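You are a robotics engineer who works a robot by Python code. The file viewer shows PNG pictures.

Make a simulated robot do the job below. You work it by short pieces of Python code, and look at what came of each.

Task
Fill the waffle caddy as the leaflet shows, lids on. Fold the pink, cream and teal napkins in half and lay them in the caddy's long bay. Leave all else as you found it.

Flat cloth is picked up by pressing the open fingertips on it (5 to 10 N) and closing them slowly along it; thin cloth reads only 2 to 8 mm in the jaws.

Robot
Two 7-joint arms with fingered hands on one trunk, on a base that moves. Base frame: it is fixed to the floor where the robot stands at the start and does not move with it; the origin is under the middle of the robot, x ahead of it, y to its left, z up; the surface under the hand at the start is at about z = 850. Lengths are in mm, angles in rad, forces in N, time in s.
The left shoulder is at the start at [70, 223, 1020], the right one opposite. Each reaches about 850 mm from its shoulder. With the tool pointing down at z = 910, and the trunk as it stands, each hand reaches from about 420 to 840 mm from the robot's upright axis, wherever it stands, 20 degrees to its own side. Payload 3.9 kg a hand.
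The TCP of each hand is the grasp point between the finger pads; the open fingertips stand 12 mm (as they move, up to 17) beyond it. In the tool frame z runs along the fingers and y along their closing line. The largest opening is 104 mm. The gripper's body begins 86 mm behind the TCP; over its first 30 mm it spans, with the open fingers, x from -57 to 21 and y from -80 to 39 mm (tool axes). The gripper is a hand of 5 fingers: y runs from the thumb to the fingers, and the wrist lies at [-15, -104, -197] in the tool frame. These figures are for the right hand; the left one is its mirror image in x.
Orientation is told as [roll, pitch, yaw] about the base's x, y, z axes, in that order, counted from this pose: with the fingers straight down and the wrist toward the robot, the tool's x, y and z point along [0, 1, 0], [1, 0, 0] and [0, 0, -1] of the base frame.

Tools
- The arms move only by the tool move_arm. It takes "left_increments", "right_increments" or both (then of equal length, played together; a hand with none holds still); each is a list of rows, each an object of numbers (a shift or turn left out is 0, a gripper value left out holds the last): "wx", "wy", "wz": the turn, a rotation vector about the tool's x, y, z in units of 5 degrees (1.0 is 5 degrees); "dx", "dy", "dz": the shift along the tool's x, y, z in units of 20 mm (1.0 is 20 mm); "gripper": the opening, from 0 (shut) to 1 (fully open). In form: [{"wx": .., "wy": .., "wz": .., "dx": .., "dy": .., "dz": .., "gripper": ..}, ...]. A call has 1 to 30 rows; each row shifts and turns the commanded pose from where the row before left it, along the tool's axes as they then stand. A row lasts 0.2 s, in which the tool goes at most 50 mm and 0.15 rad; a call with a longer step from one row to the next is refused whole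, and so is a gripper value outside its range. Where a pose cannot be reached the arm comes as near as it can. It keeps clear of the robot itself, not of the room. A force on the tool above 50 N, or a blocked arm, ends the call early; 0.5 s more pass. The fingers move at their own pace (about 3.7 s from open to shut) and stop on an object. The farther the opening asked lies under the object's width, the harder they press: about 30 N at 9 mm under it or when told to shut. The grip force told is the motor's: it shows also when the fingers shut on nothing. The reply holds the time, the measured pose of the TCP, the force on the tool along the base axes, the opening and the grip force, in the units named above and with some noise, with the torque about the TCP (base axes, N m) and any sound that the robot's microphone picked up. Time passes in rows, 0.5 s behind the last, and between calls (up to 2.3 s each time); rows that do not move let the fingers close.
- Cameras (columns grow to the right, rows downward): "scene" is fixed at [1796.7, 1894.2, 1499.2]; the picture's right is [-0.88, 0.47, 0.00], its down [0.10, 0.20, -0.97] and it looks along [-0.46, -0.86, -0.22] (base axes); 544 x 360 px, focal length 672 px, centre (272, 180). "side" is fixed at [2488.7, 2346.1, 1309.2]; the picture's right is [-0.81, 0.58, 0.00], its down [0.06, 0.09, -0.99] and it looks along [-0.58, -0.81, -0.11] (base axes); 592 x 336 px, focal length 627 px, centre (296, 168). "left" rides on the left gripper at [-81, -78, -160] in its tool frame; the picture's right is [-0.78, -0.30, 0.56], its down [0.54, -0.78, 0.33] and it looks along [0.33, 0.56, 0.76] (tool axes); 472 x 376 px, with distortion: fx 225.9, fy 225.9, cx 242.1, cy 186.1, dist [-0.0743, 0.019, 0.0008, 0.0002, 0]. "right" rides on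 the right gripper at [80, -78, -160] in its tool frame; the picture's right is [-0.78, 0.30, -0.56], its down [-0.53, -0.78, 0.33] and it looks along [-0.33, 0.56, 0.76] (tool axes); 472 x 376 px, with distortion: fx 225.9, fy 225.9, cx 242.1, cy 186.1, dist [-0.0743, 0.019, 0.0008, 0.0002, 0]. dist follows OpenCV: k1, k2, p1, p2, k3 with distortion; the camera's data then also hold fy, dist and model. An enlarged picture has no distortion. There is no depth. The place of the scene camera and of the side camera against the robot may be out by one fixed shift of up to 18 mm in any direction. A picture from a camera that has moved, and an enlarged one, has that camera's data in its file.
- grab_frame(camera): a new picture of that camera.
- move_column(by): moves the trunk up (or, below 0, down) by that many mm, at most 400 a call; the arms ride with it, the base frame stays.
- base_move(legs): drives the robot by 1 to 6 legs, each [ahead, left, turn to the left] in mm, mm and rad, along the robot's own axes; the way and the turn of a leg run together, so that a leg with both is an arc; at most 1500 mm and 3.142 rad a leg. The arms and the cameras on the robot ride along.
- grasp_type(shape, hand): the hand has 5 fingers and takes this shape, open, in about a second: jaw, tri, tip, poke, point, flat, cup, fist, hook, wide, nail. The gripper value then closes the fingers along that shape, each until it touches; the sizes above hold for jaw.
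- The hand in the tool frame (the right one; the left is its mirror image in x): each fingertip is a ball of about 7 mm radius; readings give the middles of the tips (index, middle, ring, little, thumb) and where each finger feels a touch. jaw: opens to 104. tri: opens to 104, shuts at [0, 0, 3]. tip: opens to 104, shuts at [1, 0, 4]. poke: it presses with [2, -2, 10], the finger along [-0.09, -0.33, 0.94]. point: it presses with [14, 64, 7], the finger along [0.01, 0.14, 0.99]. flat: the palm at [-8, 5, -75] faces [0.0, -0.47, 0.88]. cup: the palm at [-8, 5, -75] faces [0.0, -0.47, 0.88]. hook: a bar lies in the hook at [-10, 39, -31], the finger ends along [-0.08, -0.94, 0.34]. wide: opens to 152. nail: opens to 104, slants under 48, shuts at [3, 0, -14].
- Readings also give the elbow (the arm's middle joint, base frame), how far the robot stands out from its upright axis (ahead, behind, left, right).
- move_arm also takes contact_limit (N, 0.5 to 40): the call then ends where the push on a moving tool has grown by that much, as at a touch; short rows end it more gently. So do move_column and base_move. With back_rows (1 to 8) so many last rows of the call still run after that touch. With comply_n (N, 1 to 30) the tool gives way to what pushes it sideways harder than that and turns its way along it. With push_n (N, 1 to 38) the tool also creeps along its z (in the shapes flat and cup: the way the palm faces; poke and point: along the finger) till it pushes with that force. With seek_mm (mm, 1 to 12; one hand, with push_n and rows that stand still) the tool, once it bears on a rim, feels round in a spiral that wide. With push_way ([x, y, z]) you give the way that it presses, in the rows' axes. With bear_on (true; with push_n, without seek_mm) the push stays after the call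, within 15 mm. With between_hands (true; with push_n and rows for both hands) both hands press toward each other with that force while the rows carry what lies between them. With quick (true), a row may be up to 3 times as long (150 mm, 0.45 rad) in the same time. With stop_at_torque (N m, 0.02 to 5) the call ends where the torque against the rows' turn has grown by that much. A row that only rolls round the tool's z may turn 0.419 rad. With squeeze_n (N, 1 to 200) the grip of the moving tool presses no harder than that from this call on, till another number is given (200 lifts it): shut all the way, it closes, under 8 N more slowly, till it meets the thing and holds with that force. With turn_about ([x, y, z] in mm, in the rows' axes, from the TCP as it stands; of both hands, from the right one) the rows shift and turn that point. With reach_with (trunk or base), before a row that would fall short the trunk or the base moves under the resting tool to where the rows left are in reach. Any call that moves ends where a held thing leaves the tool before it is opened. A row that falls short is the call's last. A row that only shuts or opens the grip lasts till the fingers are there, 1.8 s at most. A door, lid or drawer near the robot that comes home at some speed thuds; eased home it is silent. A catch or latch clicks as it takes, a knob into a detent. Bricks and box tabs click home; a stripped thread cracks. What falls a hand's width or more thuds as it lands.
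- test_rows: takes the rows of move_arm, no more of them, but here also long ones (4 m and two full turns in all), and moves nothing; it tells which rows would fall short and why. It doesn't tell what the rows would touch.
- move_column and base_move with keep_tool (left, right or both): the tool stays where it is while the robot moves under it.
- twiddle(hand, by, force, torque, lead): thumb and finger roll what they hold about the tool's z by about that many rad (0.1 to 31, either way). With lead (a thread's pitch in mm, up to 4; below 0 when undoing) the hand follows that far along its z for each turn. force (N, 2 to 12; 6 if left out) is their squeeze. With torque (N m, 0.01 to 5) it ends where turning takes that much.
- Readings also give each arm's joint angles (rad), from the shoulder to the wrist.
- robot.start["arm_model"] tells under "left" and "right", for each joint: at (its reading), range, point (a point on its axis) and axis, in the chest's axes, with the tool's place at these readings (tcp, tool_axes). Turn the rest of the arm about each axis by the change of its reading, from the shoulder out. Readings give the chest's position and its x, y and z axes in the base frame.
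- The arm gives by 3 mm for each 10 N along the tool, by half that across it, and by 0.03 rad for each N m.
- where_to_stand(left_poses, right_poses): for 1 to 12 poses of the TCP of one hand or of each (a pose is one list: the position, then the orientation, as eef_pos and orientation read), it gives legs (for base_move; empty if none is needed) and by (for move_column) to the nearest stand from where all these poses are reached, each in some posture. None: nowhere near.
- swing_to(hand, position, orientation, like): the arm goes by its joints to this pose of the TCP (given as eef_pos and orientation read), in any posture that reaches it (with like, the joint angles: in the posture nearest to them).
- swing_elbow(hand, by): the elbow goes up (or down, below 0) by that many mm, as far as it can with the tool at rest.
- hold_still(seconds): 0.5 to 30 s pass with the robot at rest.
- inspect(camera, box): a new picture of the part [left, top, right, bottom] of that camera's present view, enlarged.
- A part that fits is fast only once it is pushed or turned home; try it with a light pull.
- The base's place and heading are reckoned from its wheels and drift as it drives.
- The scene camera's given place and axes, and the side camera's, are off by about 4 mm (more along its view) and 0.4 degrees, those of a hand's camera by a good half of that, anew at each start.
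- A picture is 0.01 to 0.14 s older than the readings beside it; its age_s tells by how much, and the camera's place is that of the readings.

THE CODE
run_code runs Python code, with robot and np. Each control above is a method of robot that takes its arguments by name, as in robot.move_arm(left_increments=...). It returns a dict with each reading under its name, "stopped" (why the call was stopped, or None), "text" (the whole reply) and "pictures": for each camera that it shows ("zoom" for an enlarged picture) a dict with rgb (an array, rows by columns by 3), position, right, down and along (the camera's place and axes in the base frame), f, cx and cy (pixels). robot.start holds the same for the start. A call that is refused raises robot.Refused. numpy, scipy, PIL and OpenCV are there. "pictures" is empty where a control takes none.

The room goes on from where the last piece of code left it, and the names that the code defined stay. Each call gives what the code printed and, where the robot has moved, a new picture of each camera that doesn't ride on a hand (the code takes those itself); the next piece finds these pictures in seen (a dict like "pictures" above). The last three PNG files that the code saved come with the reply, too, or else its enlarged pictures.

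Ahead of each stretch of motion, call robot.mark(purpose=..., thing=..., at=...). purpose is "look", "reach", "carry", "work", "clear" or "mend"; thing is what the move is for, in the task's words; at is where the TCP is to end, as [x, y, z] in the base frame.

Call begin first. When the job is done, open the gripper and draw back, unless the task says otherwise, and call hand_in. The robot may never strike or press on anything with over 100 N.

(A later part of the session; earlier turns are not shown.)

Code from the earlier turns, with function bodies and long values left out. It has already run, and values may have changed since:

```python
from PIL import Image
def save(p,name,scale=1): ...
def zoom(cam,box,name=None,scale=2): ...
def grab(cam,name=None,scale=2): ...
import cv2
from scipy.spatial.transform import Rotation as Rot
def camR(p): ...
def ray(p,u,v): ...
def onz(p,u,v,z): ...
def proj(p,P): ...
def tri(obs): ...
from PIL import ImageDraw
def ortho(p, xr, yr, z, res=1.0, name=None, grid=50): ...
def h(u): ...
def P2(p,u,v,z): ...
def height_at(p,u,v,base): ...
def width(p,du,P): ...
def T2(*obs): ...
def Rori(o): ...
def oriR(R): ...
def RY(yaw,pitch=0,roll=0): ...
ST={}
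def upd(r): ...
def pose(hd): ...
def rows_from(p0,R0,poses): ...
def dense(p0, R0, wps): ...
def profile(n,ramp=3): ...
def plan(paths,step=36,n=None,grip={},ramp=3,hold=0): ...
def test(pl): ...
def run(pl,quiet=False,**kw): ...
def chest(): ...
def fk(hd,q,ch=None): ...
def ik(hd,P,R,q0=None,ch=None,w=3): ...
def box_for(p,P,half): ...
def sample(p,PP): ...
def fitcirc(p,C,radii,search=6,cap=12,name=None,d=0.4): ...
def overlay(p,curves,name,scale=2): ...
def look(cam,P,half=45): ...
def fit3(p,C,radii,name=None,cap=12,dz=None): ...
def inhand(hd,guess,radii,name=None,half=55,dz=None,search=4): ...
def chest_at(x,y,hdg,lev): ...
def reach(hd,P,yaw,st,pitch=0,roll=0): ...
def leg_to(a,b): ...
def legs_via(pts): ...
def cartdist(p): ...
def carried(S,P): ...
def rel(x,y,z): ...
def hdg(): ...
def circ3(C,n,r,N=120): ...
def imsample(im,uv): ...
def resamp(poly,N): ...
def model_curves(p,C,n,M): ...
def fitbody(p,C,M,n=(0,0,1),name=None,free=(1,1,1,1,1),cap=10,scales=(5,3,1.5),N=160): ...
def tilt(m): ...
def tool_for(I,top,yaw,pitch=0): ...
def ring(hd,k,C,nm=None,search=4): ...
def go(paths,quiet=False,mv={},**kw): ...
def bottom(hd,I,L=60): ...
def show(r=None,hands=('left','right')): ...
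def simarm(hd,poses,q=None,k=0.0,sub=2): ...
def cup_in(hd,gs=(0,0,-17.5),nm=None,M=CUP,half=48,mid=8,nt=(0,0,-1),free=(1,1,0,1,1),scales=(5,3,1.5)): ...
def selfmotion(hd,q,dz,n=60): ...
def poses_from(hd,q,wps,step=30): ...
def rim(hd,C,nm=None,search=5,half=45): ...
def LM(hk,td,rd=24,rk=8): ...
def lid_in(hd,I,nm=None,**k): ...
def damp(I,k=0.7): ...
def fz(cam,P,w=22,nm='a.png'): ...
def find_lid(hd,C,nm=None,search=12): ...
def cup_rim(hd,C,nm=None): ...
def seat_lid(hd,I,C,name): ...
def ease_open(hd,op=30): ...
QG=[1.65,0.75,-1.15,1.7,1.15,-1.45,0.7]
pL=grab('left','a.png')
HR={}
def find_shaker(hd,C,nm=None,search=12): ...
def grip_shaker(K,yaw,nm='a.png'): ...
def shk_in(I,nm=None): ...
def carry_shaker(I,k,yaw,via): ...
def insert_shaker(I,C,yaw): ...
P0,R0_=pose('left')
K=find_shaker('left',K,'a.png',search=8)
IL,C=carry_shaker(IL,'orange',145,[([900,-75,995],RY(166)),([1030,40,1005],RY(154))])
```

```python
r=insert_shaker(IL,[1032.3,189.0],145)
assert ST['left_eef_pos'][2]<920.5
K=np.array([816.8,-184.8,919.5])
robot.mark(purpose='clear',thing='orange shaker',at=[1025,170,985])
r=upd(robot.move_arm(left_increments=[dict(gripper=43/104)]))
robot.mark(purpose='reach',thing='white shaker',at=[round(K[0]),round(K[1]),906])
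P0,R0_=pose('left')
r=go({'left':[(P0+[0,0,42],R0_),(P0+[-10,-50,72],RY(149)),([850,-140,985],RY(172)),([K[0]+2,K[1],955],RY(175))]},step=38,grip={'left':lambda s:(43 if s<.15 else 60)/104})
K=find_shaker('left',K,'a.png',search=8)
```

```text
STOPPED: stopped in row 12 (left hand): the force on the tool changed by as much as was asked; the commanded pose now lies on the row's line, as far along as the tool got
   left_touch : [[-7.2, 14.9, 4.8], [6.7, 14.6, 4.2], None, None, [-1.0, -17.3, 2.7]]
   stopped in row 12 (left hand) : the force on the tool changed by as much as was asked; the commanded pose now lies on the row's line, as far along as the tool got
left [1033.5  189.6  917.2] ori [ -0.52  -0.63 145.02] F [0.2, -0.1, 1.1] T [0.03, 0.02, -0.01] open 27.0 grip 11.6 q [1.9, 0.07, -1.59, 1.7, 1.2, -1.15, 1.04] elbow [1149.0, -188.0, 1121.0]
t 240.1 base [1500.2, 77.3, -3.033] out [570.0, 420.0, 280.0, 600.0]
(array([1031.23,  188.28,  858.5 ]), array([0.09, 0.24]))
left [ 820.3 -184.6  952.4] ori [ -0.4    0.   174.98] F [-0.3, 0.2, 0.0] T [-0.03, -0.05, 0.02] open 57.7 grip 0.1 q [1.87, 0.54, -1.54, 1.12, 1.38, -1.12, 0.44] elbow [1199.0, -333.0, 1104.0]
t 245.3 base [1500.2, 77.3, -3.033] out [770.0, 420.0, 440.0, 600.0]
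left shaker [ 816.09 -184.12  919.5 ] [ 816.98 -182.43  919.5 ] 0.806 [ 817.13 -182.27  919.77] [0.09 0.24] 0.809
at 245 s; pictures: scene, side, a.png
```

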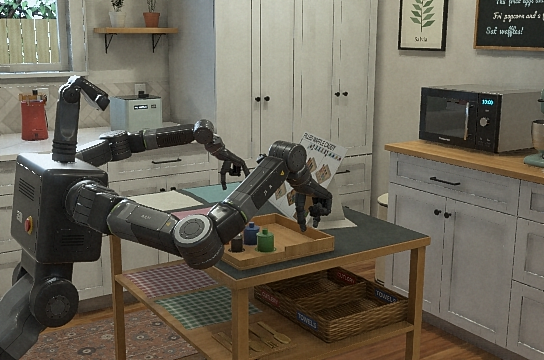

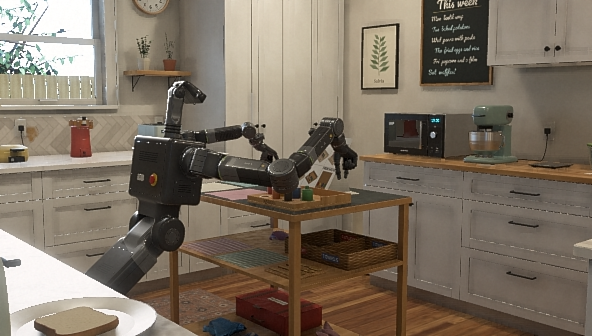

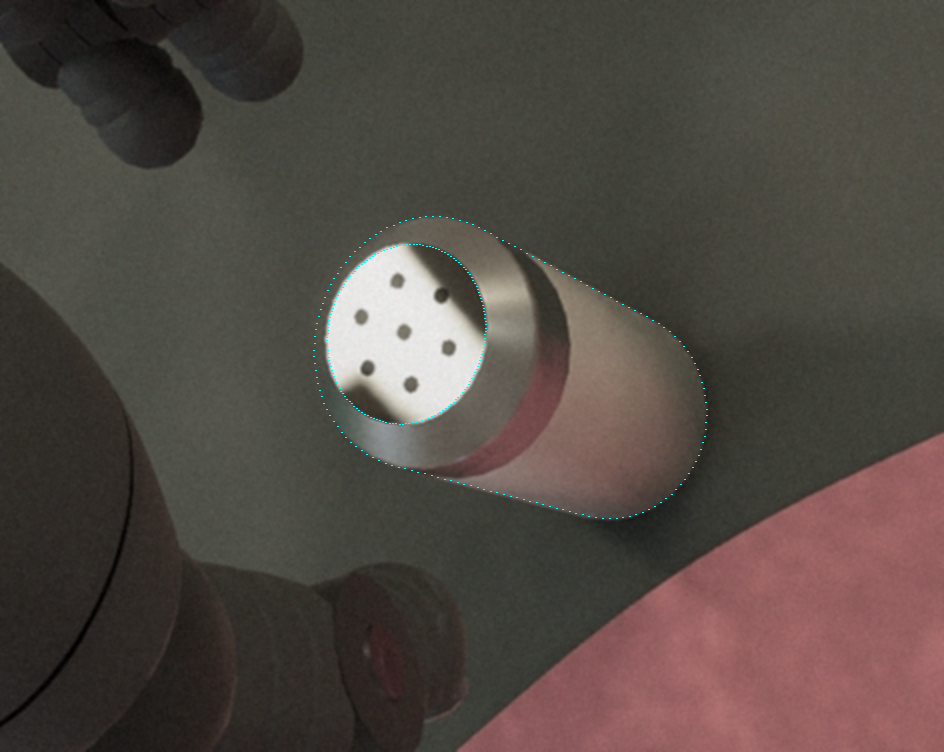

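```python
IL=grip_shaker(K,175,'c.png')
assert abs(IL[0][0]-2)<3 and ST['left_finger_force']>5
IL,C=carry_shaker(IL,'white',152,[([920,-140,992],RY(170)),([1035,10,1000],RY(158))])
```

```text
left_mean force : [-0.12, 0.08, 0.29]
   left_touch : [[-6.5, 15.9, 3.9], [6.1, 16.2, 4.1], None, None, [-0.2, -17.1, 2.9]]
left [ 816.6 -180.7  906.6] ori [  0.11  -0.11 175.1 ] F [-0.3, 0.1, 0.2] T [-0.02, -0.03, 0.01] open 26.3 grip 11.7 q [1.79, 0.53, -1.55, 1.14, 1.31, -1.05, 0.48] elbow [1197.0, -332.0, 1082.0]
t 248.2 base [1500.2, 77.3, -3.033] out [770.0, 420.0, 440.0, 600.0]
[[-8.7, 19.8, 4.1], [7.7, 21.2, 4.1], [25.5, -7.2, -60.5], [35.8, -7.7, -65.8], [0.0, -22.2, 2.7]]
left in hand: top [  1.29   0.96 -13.3 ] axis(tool) [ 0.45 -1.34] world top [ 815.56 -181.88  919.9 ] tilt [-1.17  0.66] 0.775
   left_touch : [[-7.0, 16.3, 4.1], [6.7, 15.0, 3.5], None, None, [-0.3, -17.2, 3.8]]
left [1038.1  114.4  958.2] ori [ -0.57  -1.09 152.18] F [0.0, -0.1, -0.7] T [0.0, -0.02, 0.0] open 26.8 grip 12.2 q [1.97, 0.27, -1.53, 1.87, 1.25, -1.26, 1.11] elbow [1168.0, -254.0, 1140.0]
t 251.9 base [1500.2, 77.3, -3.033] out [570.0, 420.0, 340.0, 600.0]
white [1038.86  113.19  879.5 ] 0.68 (array([1038.69,  113.03,  879.08]), np.float64(0.681))
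left in hand: top [  1.41   1.02 -13.3 ] axis(tool) [-0.27 -1.2 ] world top [1036.7   113.39  971.5 ] tilt [-0.49 -0.69] 0.761
(array([1037.32,  114.26,  899.51]), array([-0.49, -0.69]))
at 252 s; pictures: scene, side, c.png, a.png, b.png
```

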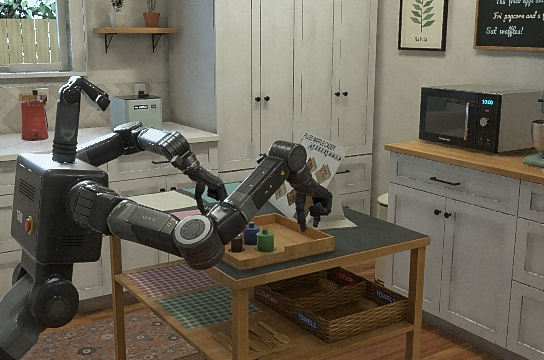

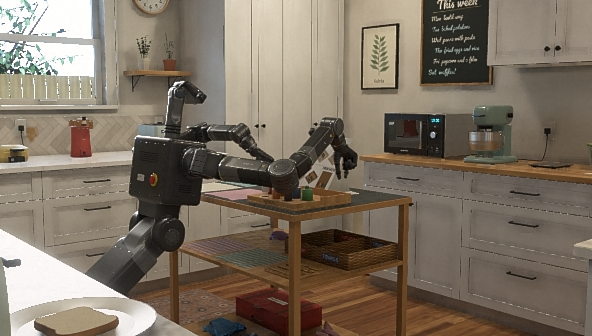

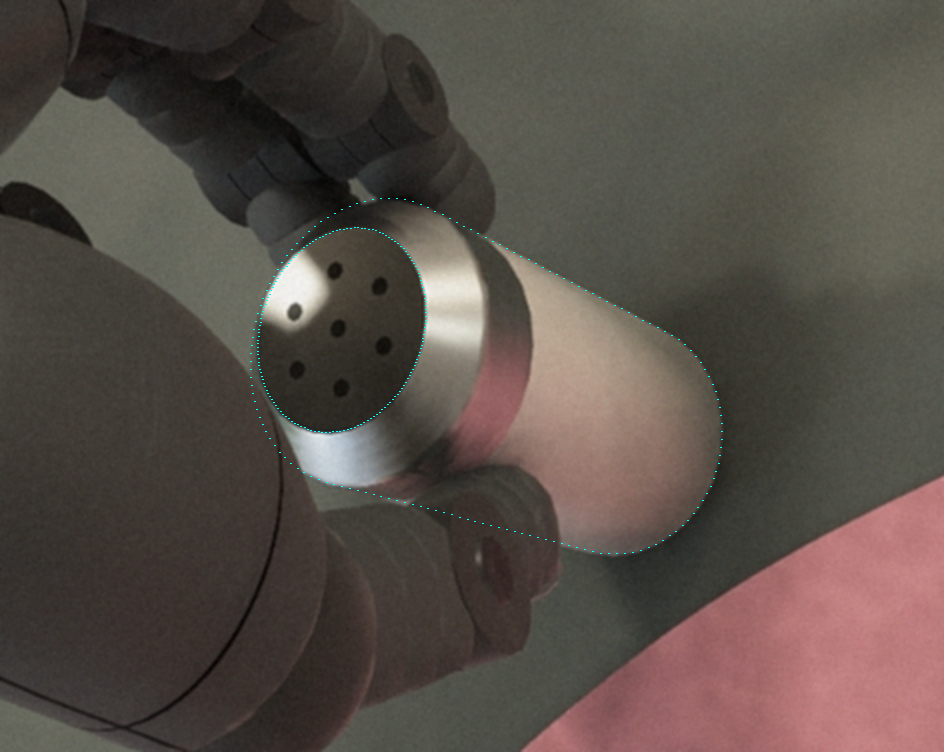

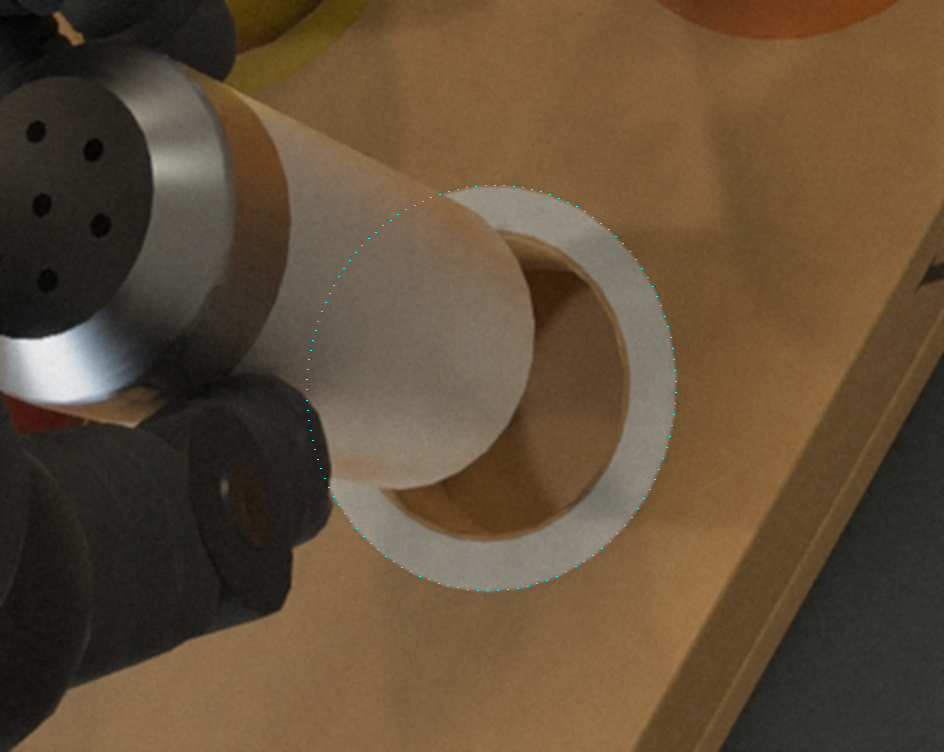

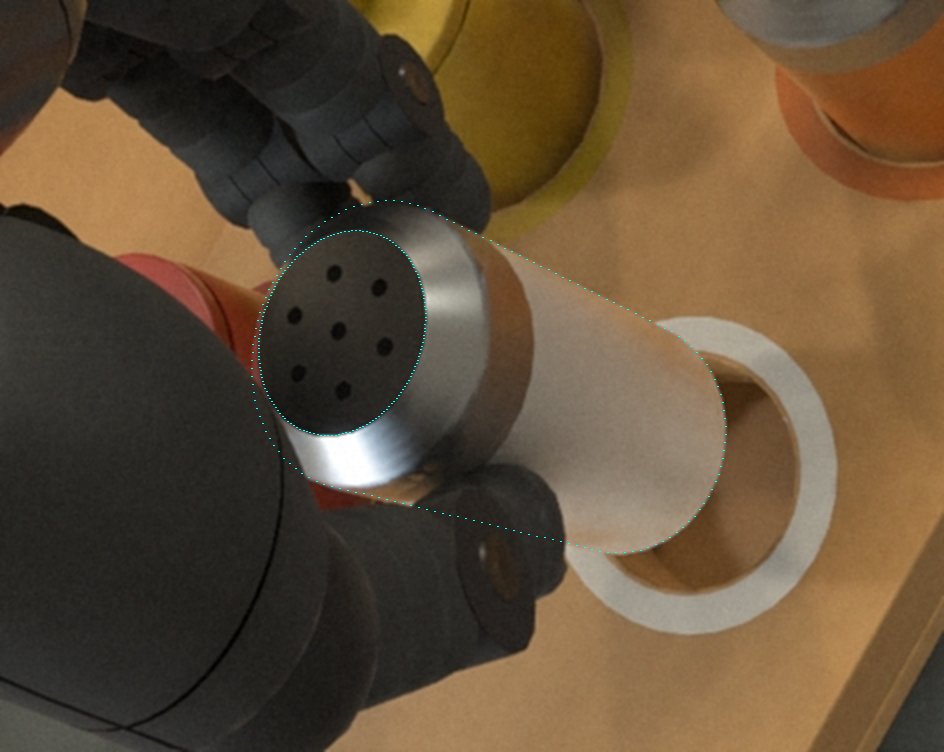

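```python
r=insert_shaker(IL,[1038.8,113.1],152)
assert ST['left_eef_pos'][2]<920.5
robot.mark(purpose='clear',thing='white shaker',at=[990,-200,1010])
r=upd(robot.move_arm(left_increments=[dict(gripper=43/104)]))
P0,R0_=pose('left')
r=go({'left':[(P0+[0,0,42],R0_),(P0+[-8,-60,78],RY(157)),([985,-215,1020],RY(175))]},step=38)
pL=grab('left','a.png'); pR=grab('right')
ortho(pL,(650,1250),(-450,250),850,0.8,'b.png',50)
Sn=zoom('scene',[100,165,300,265],'c.png',2)
```

```text
STOPPED: stopped in row 12 (left hand): the force on the tool changed by as much as was asked; the commanded pose now lies on the row's line, as far along as the tool got
   left_touch : [[-6.7, 15.0, 4.7], [6.7, 15.2, 3.5], None, None, [0.9, -17.3, 3.3]]
   stopped in row 12 (left hand) : the force on the tool changed by as much as was asked; the commanded pose now lies on the row's line, as far along as the tool got
left [1040.   113.9  917.9] ori [  0.29  -1.38 152.01] F [-0.1, -0.3, 1.3] T [-0.01, -0.03, -0.01] open 27.8 grip 12.0 q [1.9, 0.27, -1.58, 1.91, 1.13, -1.24, 1.16] elbow [1163.0, -253.0, 1118.0]
t 254.9 base [1500.2, 77.3, -3.033] out [570.0, 420.0, 340.0, 600.0]
(array([1038.55,  113.12,  859.23]), array([ 0.16, -0.07]))
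left [ 984.7 -215.5 1020.7] ori [ -0.11   0.11 174.81] F [-0.1, 0.2, 0.1] T [-0.03, -0.02, 0.0] open 42.1 grip 0.1 q [2.02, 0.97, -1.45, 1.81, 1.43, -1.37, 0.67] elbow [1306.0, -430.0, 1123.0]
t 259.7 base [1500.2, 77.3, -3.033] out [610.0, 420.0, 550.0, 590.0]
at 260 s; pictures: scene, side, a.png, b.png, c.png
```

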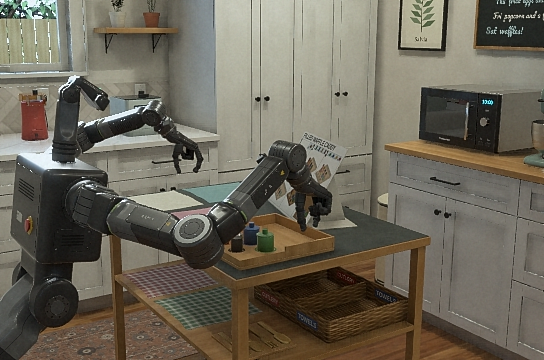

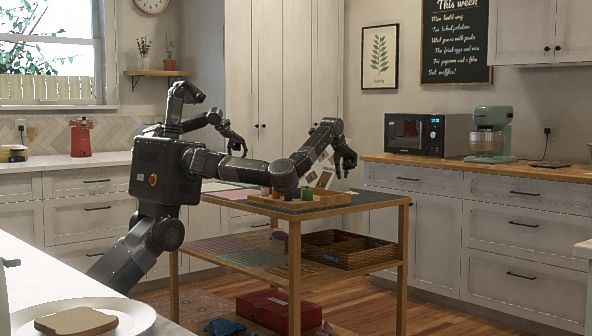

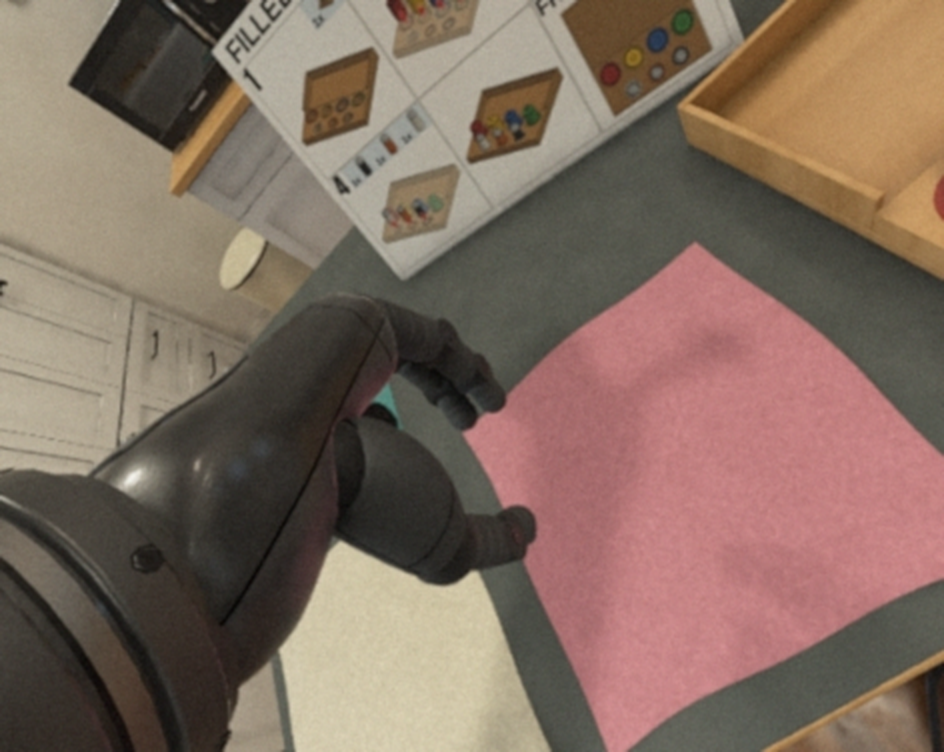

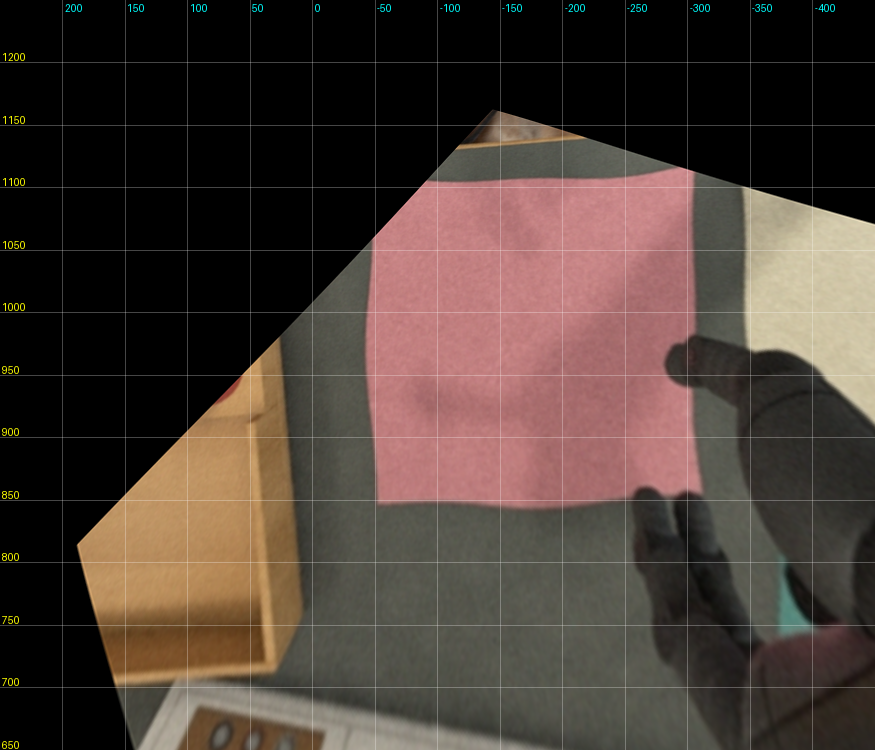

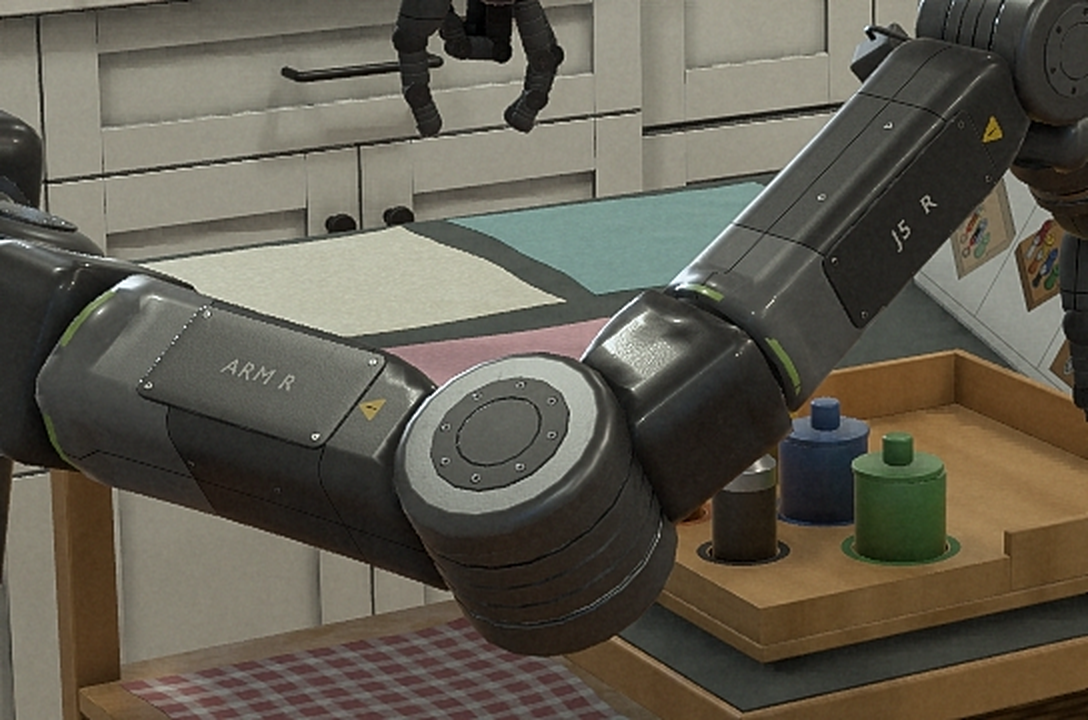

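```python
def mosaic(cam,xr,yr,z,res=0.5,name=None,nx=3,ny=3,grid=50):
    p=grab(cam); H,W=p['rgb'].shape[:2]; out=None
    xs=np.arange(xr[1],xr[0],-res); ys=np.arange(yr[1],yr[0],-res); X,Y=np.meshgrid(xs,ys,indexing='ij'); PP=np.stack([X.ravel(),Y.ravel(),np.full(X.size,z)],1)
    out=ortho(p,xr,yr,z,res); uv0=proj(p,PP)
    for i in range(nx):
        for j in range(ny):
            bx=[int(i*W/nx),int(j*H/ny),int((i+1)*W/nx),int((j+1)*H/ny)]
            m=((uv0[:,0]>=bx[0]-.5)&(uv0[:,0]<bx[2]+.5)&(uv0[:,1]>=bx[1]-.5)&(uv0[:,1]<bx[3]+.5))
            if m.sum()<50: continue
            zz=zoom(cam,[max(0,bx[0]-8),max(0,bx[1]-8),min(W,bx[2]+8),min(H,bx[3]+8)]); uv=proj(zz,PP)
            m&=(uv[:,0]>1)&(uv[:,0]<W-2)&(uv[:,1]>1)&(uv[:,1]<H-2); m=m.reshape(X.shape)
            im=ortho(zz,xr,yr,z,res); out[m]=im[m]
    if name: gridsave(out,xr,yr,res,name,grid)
    return out
def gridsave(im,xr,yr,res,name,grid=50,pts=()):
    I=Image.fromarray(im); d=ImageDraw.Draw(I,'RGBA')
    for x in np.arange(np.ceil(xr[0]/grid)*grid,xr[1],grid):
        r_=(xr[1]-x)/res; d.line([(0,r_),(I.width,r_)],fill=(255,255,255,60)); d.text((2,r_-11),str(int(x)),fill=(255,255,0,255))
    for y in np.arange(np.ceil(yr[0]/grid)*grid,yr[1],grid):
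        c_=(yr[1]-y)/res; d.line([(c_,0),(c_,I.height)],fill=(255,255,255,60)); d.text((c_+2,2),str(int(y)),fill=(0,255,255,255))
    for x,y in pts: d.ellipse([(yr[1]-y)/res-3,(xr[1]-x)/res-3,(yr[1]-y)/res+3,(xr[1]-x)/res+3],outline=(0,255,0,255))
    I.save(name)
M=mosaic('left',(800,1150),(-360,0),848.5,0.35,'a.png')
z=look('left',[850,-110,850],60); save(z,'b.png',2)
for n,(u,v,zz) in dict(rear_left_outer_top=(678,107,891.5),rear_left_inner_top=(687,103,891.5),rear_left_bottom=(688,143,847.5),wall_end_top=(882,201,891.5)).items(): print(n,P2(pL,u,v,zz))
```

```text
rear_left_outer_top [760.25   8.16 891.5 ]
rear_left_inner_top [763.62  14.49 891.5 ]
rear_left_bottom [757.26   8.83 847.5 ]
wall_end_top [935.04  23.91 891.5 ]
at 260 s; pictures: a.png, b.png
```

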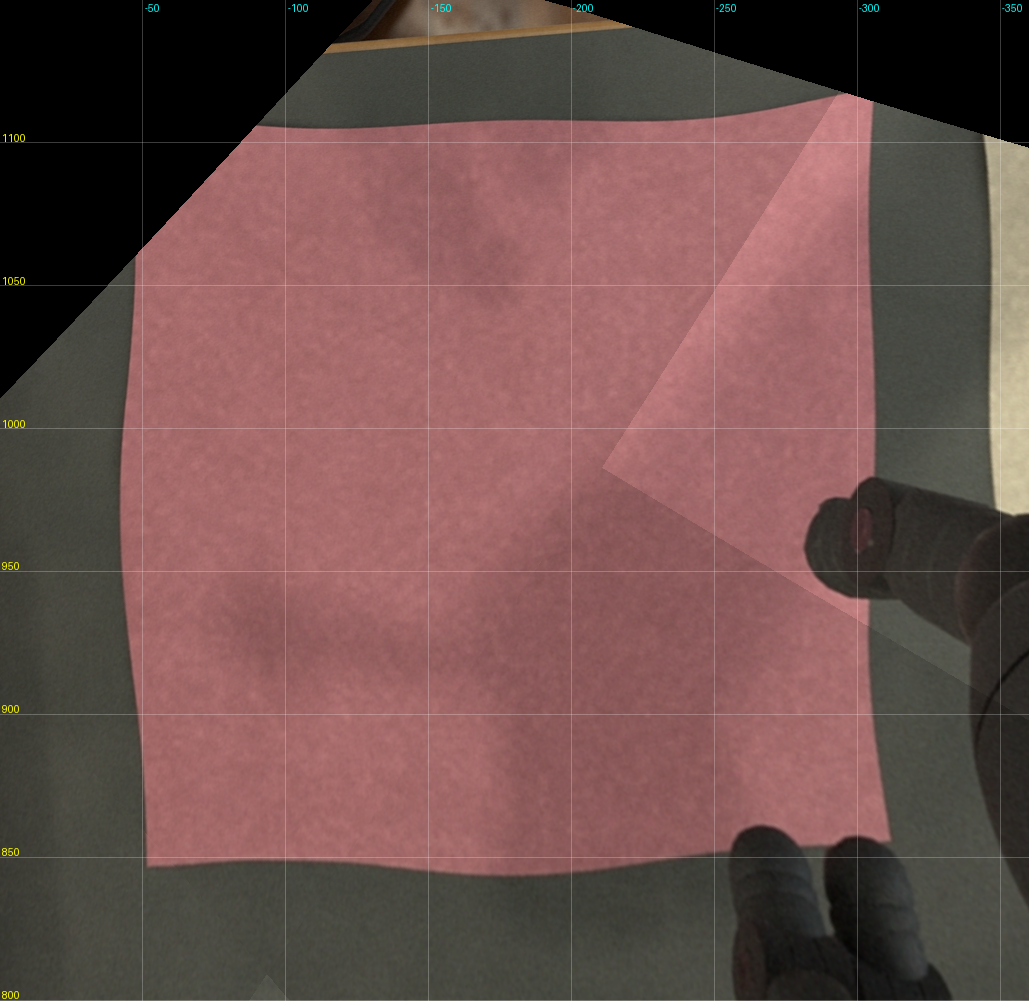

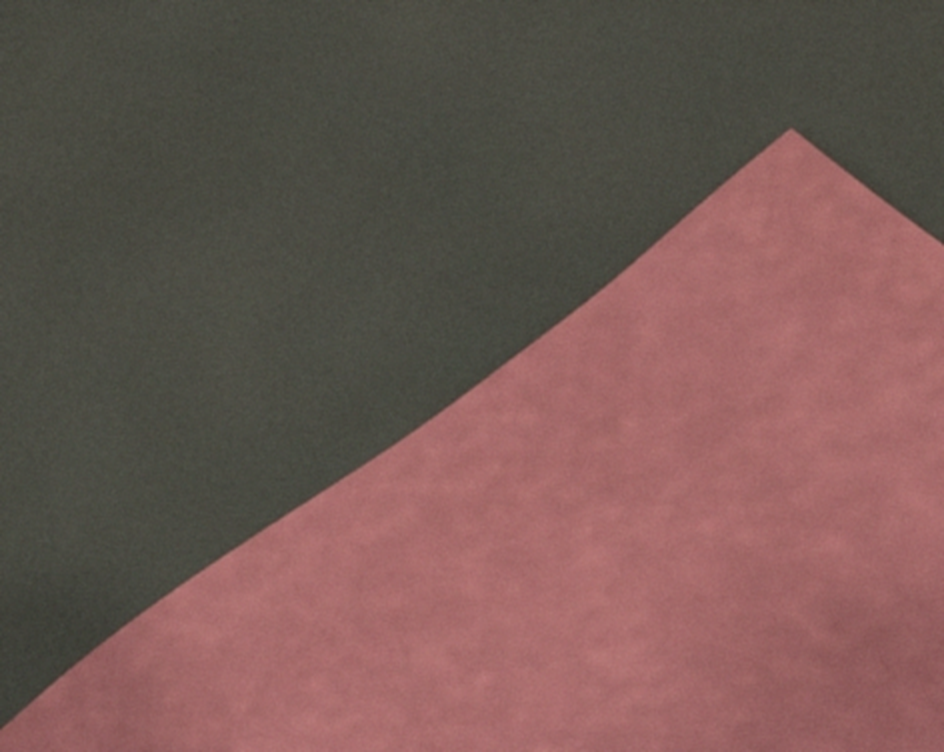

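```python
def RP(yaw,pitch=0,roll=0):
    # yaw about the vertical, then pitch about the hand's own cross axis (above 0: fingers point back at the robot)
    return Rot.from_euler('z',yaw,degrees=True).as_matrix()@Rori(np.radians([roll,pitch,0]))
print(RP(180,25)[:,2])
BAY=dict(o=np.array([760.,8.]),a=5.1)
def bay(u,v,z):
    a=np.radians(BAY['a']); return np.r_[BAY['o']+(u+6.5)*np.array([np.cos(a),np.sin(a)])+(156.5+v)*np.array([-np.sin(a),np.cos(a)]),z]
def chest_at(x,y,hdg,lev):
    ox=np.interp(lev,[-148,0,35,150],[110,35,14,-16]);z=np.interp(lev,[-148,0,35,150],[870,1027.3,1067.4,1184]);pit=np.radians(np.interp(lev,[-148,0,35,150],[25,12.1,8.7,1.95]))
    Rz=Rot.from_euler('z',hdg,degrees=True).as_matrix()
    return np.array([x,y,0])+Rz@np.array([ox,0,z]),Rz@Rot.from_euler('y',pit).as_matrix()
def rep(hd,P,R,st):
    ch=chest_at(*st); q,e,m=ik(hd,np.array(P,float),R,QG,ch,w=6); return (hd,round(float(e),1),round(float(m),2),q.round(2).tolist(),fk(hd,q,ch)[2][3].round().tolist())
for st in ((1490,-150,-177,35),(1500,77,-173.8,35)):
    print(st,rep('left',[985,-280,862],RP(182),st),rep('right',[978,-76,862],RP(182),st),sep='\n  ')
for st in ((1460,225,-175,35),(1500,77,-173.8,35)):
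    print(st)
    for u,z,pt in ((152,975,0),(52,890,25)):
        print('  ',rep('left',bay(u,-102,z),RP(185,pt),st)); print('  ',rep('right',bay(u,102,z),RP(185,pt),st))
```

```text
[ 0.42 -0.   -0.91]
(1490, -150, -177, 35)
  ('left', 0.0, 0.45, [1.52, 0.65, -1.35, 2.02, 0.85, -1.56, 1.28], [1191.0, -573.0, 1012.0])
  ('right', 0.0, 0.45, [1.57, 0.65, -1.4, 2.03, 0.86, -1.56, 1.35], [1147.0, 236.0, 1024.0])
(1500, 77, -173.8, 35)
  ('left', 0.0, 0.64, [1.43, 1.1, -1.2, 1.87, 1.06, -1.2, 0.71], [1344.0, -451.0, 1020.0])
  ('right', 0.0, 0.43, [1.71, 0.03, -1.56, 1.5, 0.91, -1.56, 1.55], [1099.0, 245.0, 1058.0])
(1460, 225, -175, 35)
   ('left', 0.0, 0.45, [1.84, 0.57, -1.38, 1.77, 1.12, -1.56, 1.16], [1159.0, -188.0, 1099.0])
   ('right', 0.0, 0.45, [1.83, 0.59, -1.36, 1.78, 1.12, -1.56, 1.15], [1094.0, 581.0, 1097.0])
   ('left', 0.0, 0.45, [1.72, 0.14, -1.3, 0.69, 1.26, -1.56, 0.53], [1104.0, -58.0, 1066.0])
   ('right', 0.0, 0.45, [1.72, 0.15, -1.3, 0.7, 1.25, -1.56, 0.52], [1060.0, 443.0, 1066.0])
(1500, 77, -173.8, 35)
   ('left', 0.0, 0.45, [1.85, 0.08, -1.4, 1.35, 1.05, -1.56, 1.2], [1150.0, -195.0, 1108.0])
   ('right', 0.0, 0.51, [1.66, 0.91, -1.13, 1.73, 1.13, -1.5, 0.76], [1183.0, 514.0, 1057.0])
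   ('left', 39.0, 0.05, [1.8, -0.35, -1.56, 0.13, 1.5, -1.38, 0.48], [1160.0, -53.0, 1086.0])
   ('right', 0.0, 0.46, [1.72, 0.32, -1.19, 0.49, 1.2, -1.53, 0.16], [1100.0, 342.0, 1068.0])
at 260 s; pictures: none, as the robot has not moved
```

```python
A=np.array([977,-48.5]);B=np.array([985.5,-308.5]); mid=(A+B)/2; t=(A-B)/np.linalg.norm(A-B); yawN=np.degrees(np.arctan2(t[1],t[0]))+90; print(mid,yawN)
HS=102
pr=np.r_[mid+t*HS,0];pl_=np.r_[mid-t*HS,0]; Rn=RP(yawN)
wr=[([950,200,1010],RP(192)),(pr+[0,50,1000],RP(184)),(pr+[0,0,915],Rn),(pr+[0,0,863],Rn)]
wl=[(pl_+[0,0,1000],Rn),(pl_+[0,0,915],Rn),(pl_+[0,0,863],Rn)]
pl=plan({'left':wl,'right':wr},step=36); r=test(pl)
for q,p in simarm('right',plan.last['right'])[::2]+simarm('right',plan.last['right'])[-1:]: print(q,p[3].round(),p[5].round())
print(simarm('left',plan.last['left'])[-1][1][3])
```

```text
[ 981.25 -178.5 ] 181.8724643548237
every row is in reach
left fingertips at the last pose, as now bent (base frame): [[956.0, -273.0, 860.0], [955.0, -290.0, 860.0], [992.0, -305.0, 920.0], [994.0, -316.0, 926.0], [1013.0, -280.0, 860.0]]
right fingertips at the last pose, as now bent (base frame): [[956.0, -77.0, 859.0], [982.0, -68.0, 910.0], [984.0, -51.0, 919.0], [985.0, -39.0, 925.0], [1001.0, -76.0, 860.0]]
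[ 1.36  1.22 -0.63  1.51  1.41 -1.51 -0.03] [1270.  580. 1034.] [1020.  528. 1198.]
[ 1.38  1.18 -0.65  1.64  1.36 -1.54  0.14] [1256.  572. 1031.] [1024.  476. 1201.]
[ 1.43  1.07 -0.69  1.77  1.27 -1.6   0.36] [1227.  553. 1028.] [1031.  404. 1205.]
[ 1.48  0.93 -0.75  1.85  1.19 -1.68  0.56] [1192.  522. 1027.] [1038.  333. 1206.]
[ 1.54  0.77 -0.83  1.88  1.1  -1.76  0.75] [1156.  480. 1030.] [1046.  260. 1207.]
[ 1.59  0.59 -0.9   1.87  1.02 -1.83  0.92] [1125.  428. 1036.] [1055.  188. 1207.]
[ 1.63  0.4  -0.98  1.81  0.95 -1.89  1.06] [1104.  369. 1045.] [1067.  115. 1205.]
[ 1.67  0.21 -1.05  1.69  0.88 -1.92  1.18] [1094.  305. 1054.] [1077.   41. 1202.]
[ 1.67  0.03 -1.12  1.54  0.81 -1.9   1.27] [1097.  247. 1054.] [1081.  -27. 1182.]
[ 1.58 -0.03 -1.22  1.49  0.72 -1.82  1.34] [1102.  229. 1022.] [1082.  -58. 1119.]
[ 1.5  -0.01 -1.28  1.51  0.66 -1.75  1.37] [1106.  235.  994.] [1082.  -58. 1068.]
[ 1.49 -0.   -1.3   1.51  0.65 -1.74  1.38] [1106.  236.  990.] [1082.  -58. 1060.]
[1344.19 -456.27 1064.42]
at 260 s; pictures: scene, side
```

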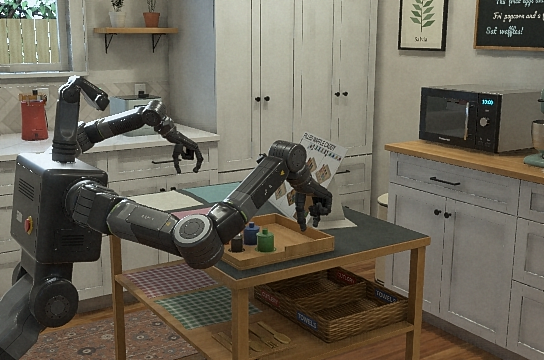

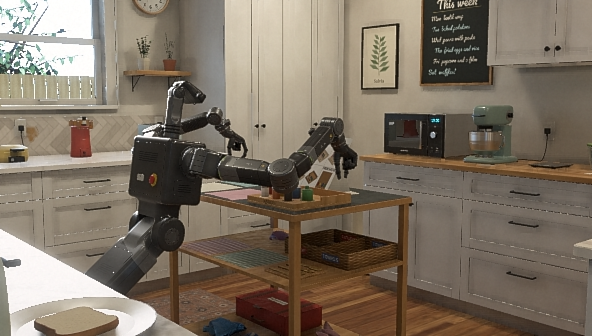

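```python
robot.mark(purpose='reach',thing='pink napkin',at=[985,-280,862])
r=upd(robot.grasp_type(shape='tri',hand='right'))
wr=[([950,200,1010],RP(192)),(pr+[0,50,1000],RP(184)),(pr+[0,0,945],Rn)]
wl=[(pl_+[0,0,1000],Rn),(pl_+[0,0,945],Rn)]
r=go({'left':wl,'right':wr},step=40,grip={'left':60,'right':60})
r=upd(robot.swing_elbow(hand='right',by=60)); show(r,['right'])
xr,yr=(800,1160),(-360,0)
a=mosaic('left',xr,yr,848.5,0.5); b=mosaic('right',xr,yr,853.7,0.5)
pts=[pose('left')[0][:2],pose('right')[0][:2]]
gridsave(a,xr,yr,0.5,'a.png',pts=pts); gridsave(b,xr,yr,0.5,'b.png',pts=pts)
```

```text
left [ 984.4 -280.5  945.6] ori [   0.     -0.11 -178.19] F [-0.3, 0.2, 0.0] T [-0.03, -0.04, 0.01] open 58.2 grip 0.0 q [1.9, 1.11, -1.52, 1.85, 1.29, -1.24, 0.71] elbow [1341.0, -453.0, 1091.0]
right [977.3 -76.3 944.9] ori [   0.     -0.11 -178.02] F [0.0, 0.0, -0.4] T [-0.01, 0.03, -0.01] open 59.5 grip 0.1 q [1.81, 0.02, -1.42, 1.48, 0.99, -1.69, 1.46] elbow [1099.0, 243.0, 1093.0]
t 265.6 base [1500.2, 77.3, -3.033] out [620.0, 420.0, 580.0, 280.0]
right [977.3 -76.7 944.8] ori [   0.     -0.11 -178.02] F [0.3, -0.2, -0.6] T [0.01, 0.08, -0.04] open 59.5 grip 0.2 q [2.01, 0.03, -1.66, 1.48, 1.21, -1.5, 1.56] elbow [1110.0, 246.0, 1153.0]
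t 266.7 base [1500.2, 77.3, -3.033] out [620.0, 420.0, 580.0, 280.0]
at 267 s; pictures: scene, side, a.png, b.png
```

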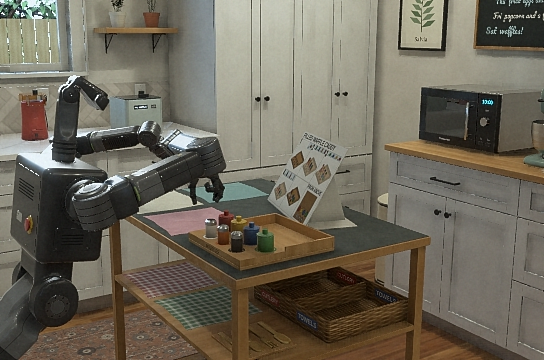

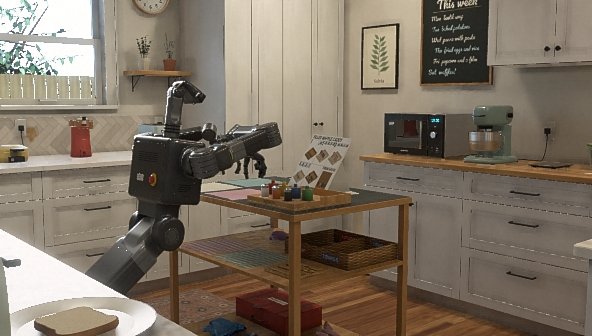

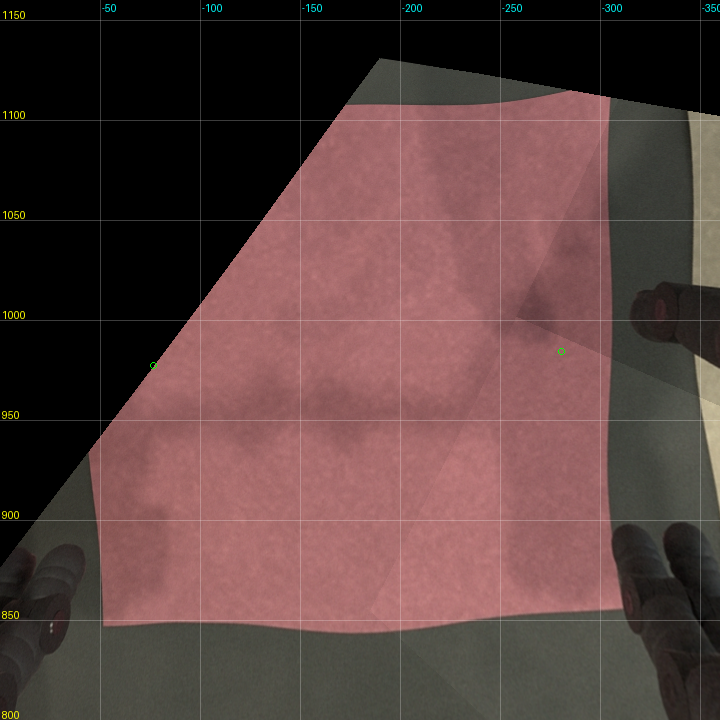

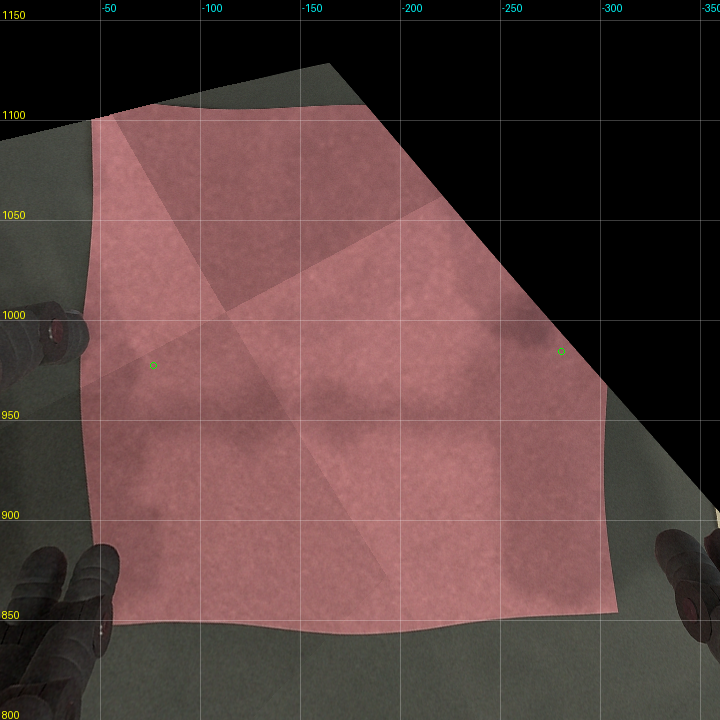

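```python
pr=np.array([978,-72.,0]);pl_=np.array([983.5,-276,0]); Rn=RP(181.6)
r=go({'left':[(pl_+[0,0,900],Rn),(pl_+[0,0,867],Rn)],'right':[(pr+[0,0,900],Rn),(pr+[0,0,867],Rn)]},step=22)
r=upd(robot.move_arm(left_increments=[{}]*4,right_increments=[{}]*4,push_n=7)); show(r)
print(ST['left_fingertips'],ST['right_fingertips'])
def pair(nm,half=70,off=(0,0,0)):
    ims=[]
    for hd in('left','right'):
        P,R=pose(hd); ims.append(cv2.resize(np.asarray(look(hd,P+R@np.array(off,float),half)['rgb']).astype(np.uint8),None,fx=1.7,fy=1.7,interpolation=cv2.INTER_CUBIC))
    Image.fromarray(np.hstack(ims)).save(nm)
pair('a.png')
```

```text
left [ 983.6 -275.8  867. ] ori [   0.11   -0.11 -178.19] F [-0.1, 0.0, 0.1] T [-0.01, -0.02, 0.0] open 58.5 grip 0.1 q [1.75, 1.12, -1.58, 1.89, 1.13, -1.09, 0.8] elbow [1342.0, -454.0, 1065.0]
right [978.3 -70.9 867. ] ori [  -0.11    0.   -178.59] F [0.1, 0.0, -0.4] T [-0.01, 0.04, -0.01] open 59.5 grip 0.0 q [1.9, 0.03, -1.76, 1.54, 1.1, -1.42, 1.66] elbow [1102.0, 247.0, 1115.0]
t 268.3 base [1500.2, 77.3, -3.033] out [620.0, 420.0, 580.0, 280.0]
   left_mean force : [-0.22, -0.15, 3.75]
   right_mean force : [-0.26, 0.22, 4.11]
left [ 983.2 -276.   861.7] ori [   0.11   -0.4  -178.19] F [0.8, -0.4, 7.8] T [-0.02, -0.02, 0.0] open 59.8 grip 0.0 q [1.73, 1.12, -1.59, 1.88, 1.12, -1.07, 0.8] elbow [1342.0, -454.0, 1062.0]
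right [977.7 -71.6 861.7] ori [   0.     -0.23 -178.59] F [-0.5, 0.8, 9.3] T [0.02, -0.02, -0.05] open 59.3 grip 0.1 q [1.89, 0.03, -1.77, 1.52, 1.09, -1.41, 1.67] elbow [1101.0, 245.0, 1111.1]
t 269.7 base [1500.2, 77.3, -3.033] out [620.0, 420.0, 580.0, 280.0]
[[-9.2, 37.0, 3.6], [8.9, 37.1, 2.7], [24.8, -8.1, -55.4], [36.0, -8.1, -61.7], [0.9, -39.7, 3.4]] [[9.1, 35.6, 4.0], [-9.3, 37.2, 3.9], [-24.3, -7.6, -55.6], [-36.4, -8.1, -62.1], [0.3, -38.2, 3.3]]
at 270 s; pictures: scene, side, a.png
```

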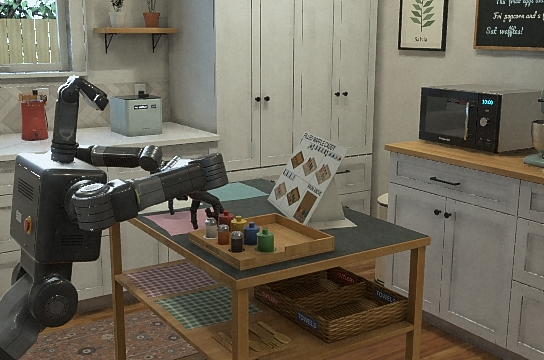

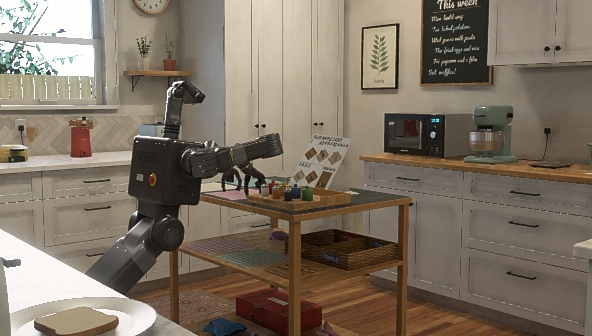

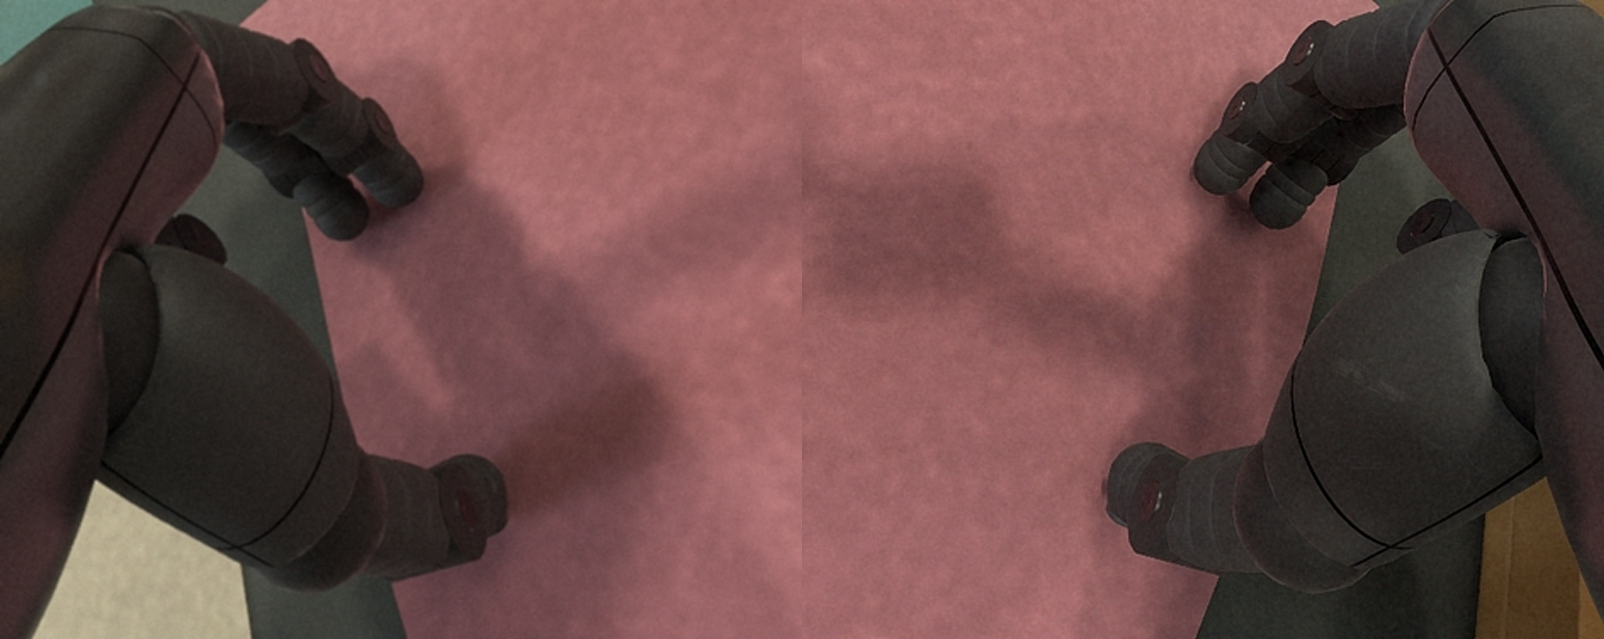

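```python
robot.mark(purpose='work',thing='pink napkin',at=[983,-276,862])
rows=[dict(gripper=g/104,dz=0.0) for g in np.arange(56,31,-4.0)]
r=upd(robot.move_arm(left_increments=rows,right_increments=rows,push_n=7,squeeze_n=20)); show(r)
print(ST['left_fingertips'],ST['right_fingertips'])
pair('a.png',90); fz('scene',[980,-175,860],70,'b.png')
```

```text
STOPPED: stopped in row 7 (right hand): the held thing left the tool; the commanded pose is now the measured one
   left_mean force : [-0.82, 0.31, 6.62]
   right_mean force : [-0.97, -0.39, 6.53]
   stopped in row 7 (right hand) : the held thing left the tool; the commanded pose is now the measured one
left [ 982.6 -275.6  861.7] ori [  -0.17   -0.4  -178.19] F [0.1, 0.0, 1.3] T [0.0, -0.01, -0.01] open 27.0 grip 1.8 q [1.73, 1.12, -1.58, 1.89, 1.12, -1.07, 0.8] elbow [1342.0, -455.0, 1062.0]
right [977.7 -72.8 861.9] ori [   0.     -0.11 -178.48] F [0.4, -0.2, 3.3] T [-0.01, 0.06, -0.02] open 31.2 grip 0.0 q [1.89, 0.02, -1.76, 1.53, 1.09, -1.42, 1.67] elbow [1101.0, 245.0, 1111.1]
t 274.1 base [1500.2, 77.3, -3.033] out [610.0, 420.0, 580.0, 280.0]
[[-7.8, 19.0, 4.1], [9.1, 19.5, 2.5], [24.9, -6.0, -59.8], [36.5, -8.2, -66.4], [-0.2, -18.8, 2.8]] [[8.9, 24.3, 3.4], [-9.0, 23.1, 3.9], [-24.8, -6.9, -55.8], [-36.4, -8.1, -62.1], [-0.3, -22.1, 3.0]]
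at 275 s; pictures: scene, side, a.png, b.png
```

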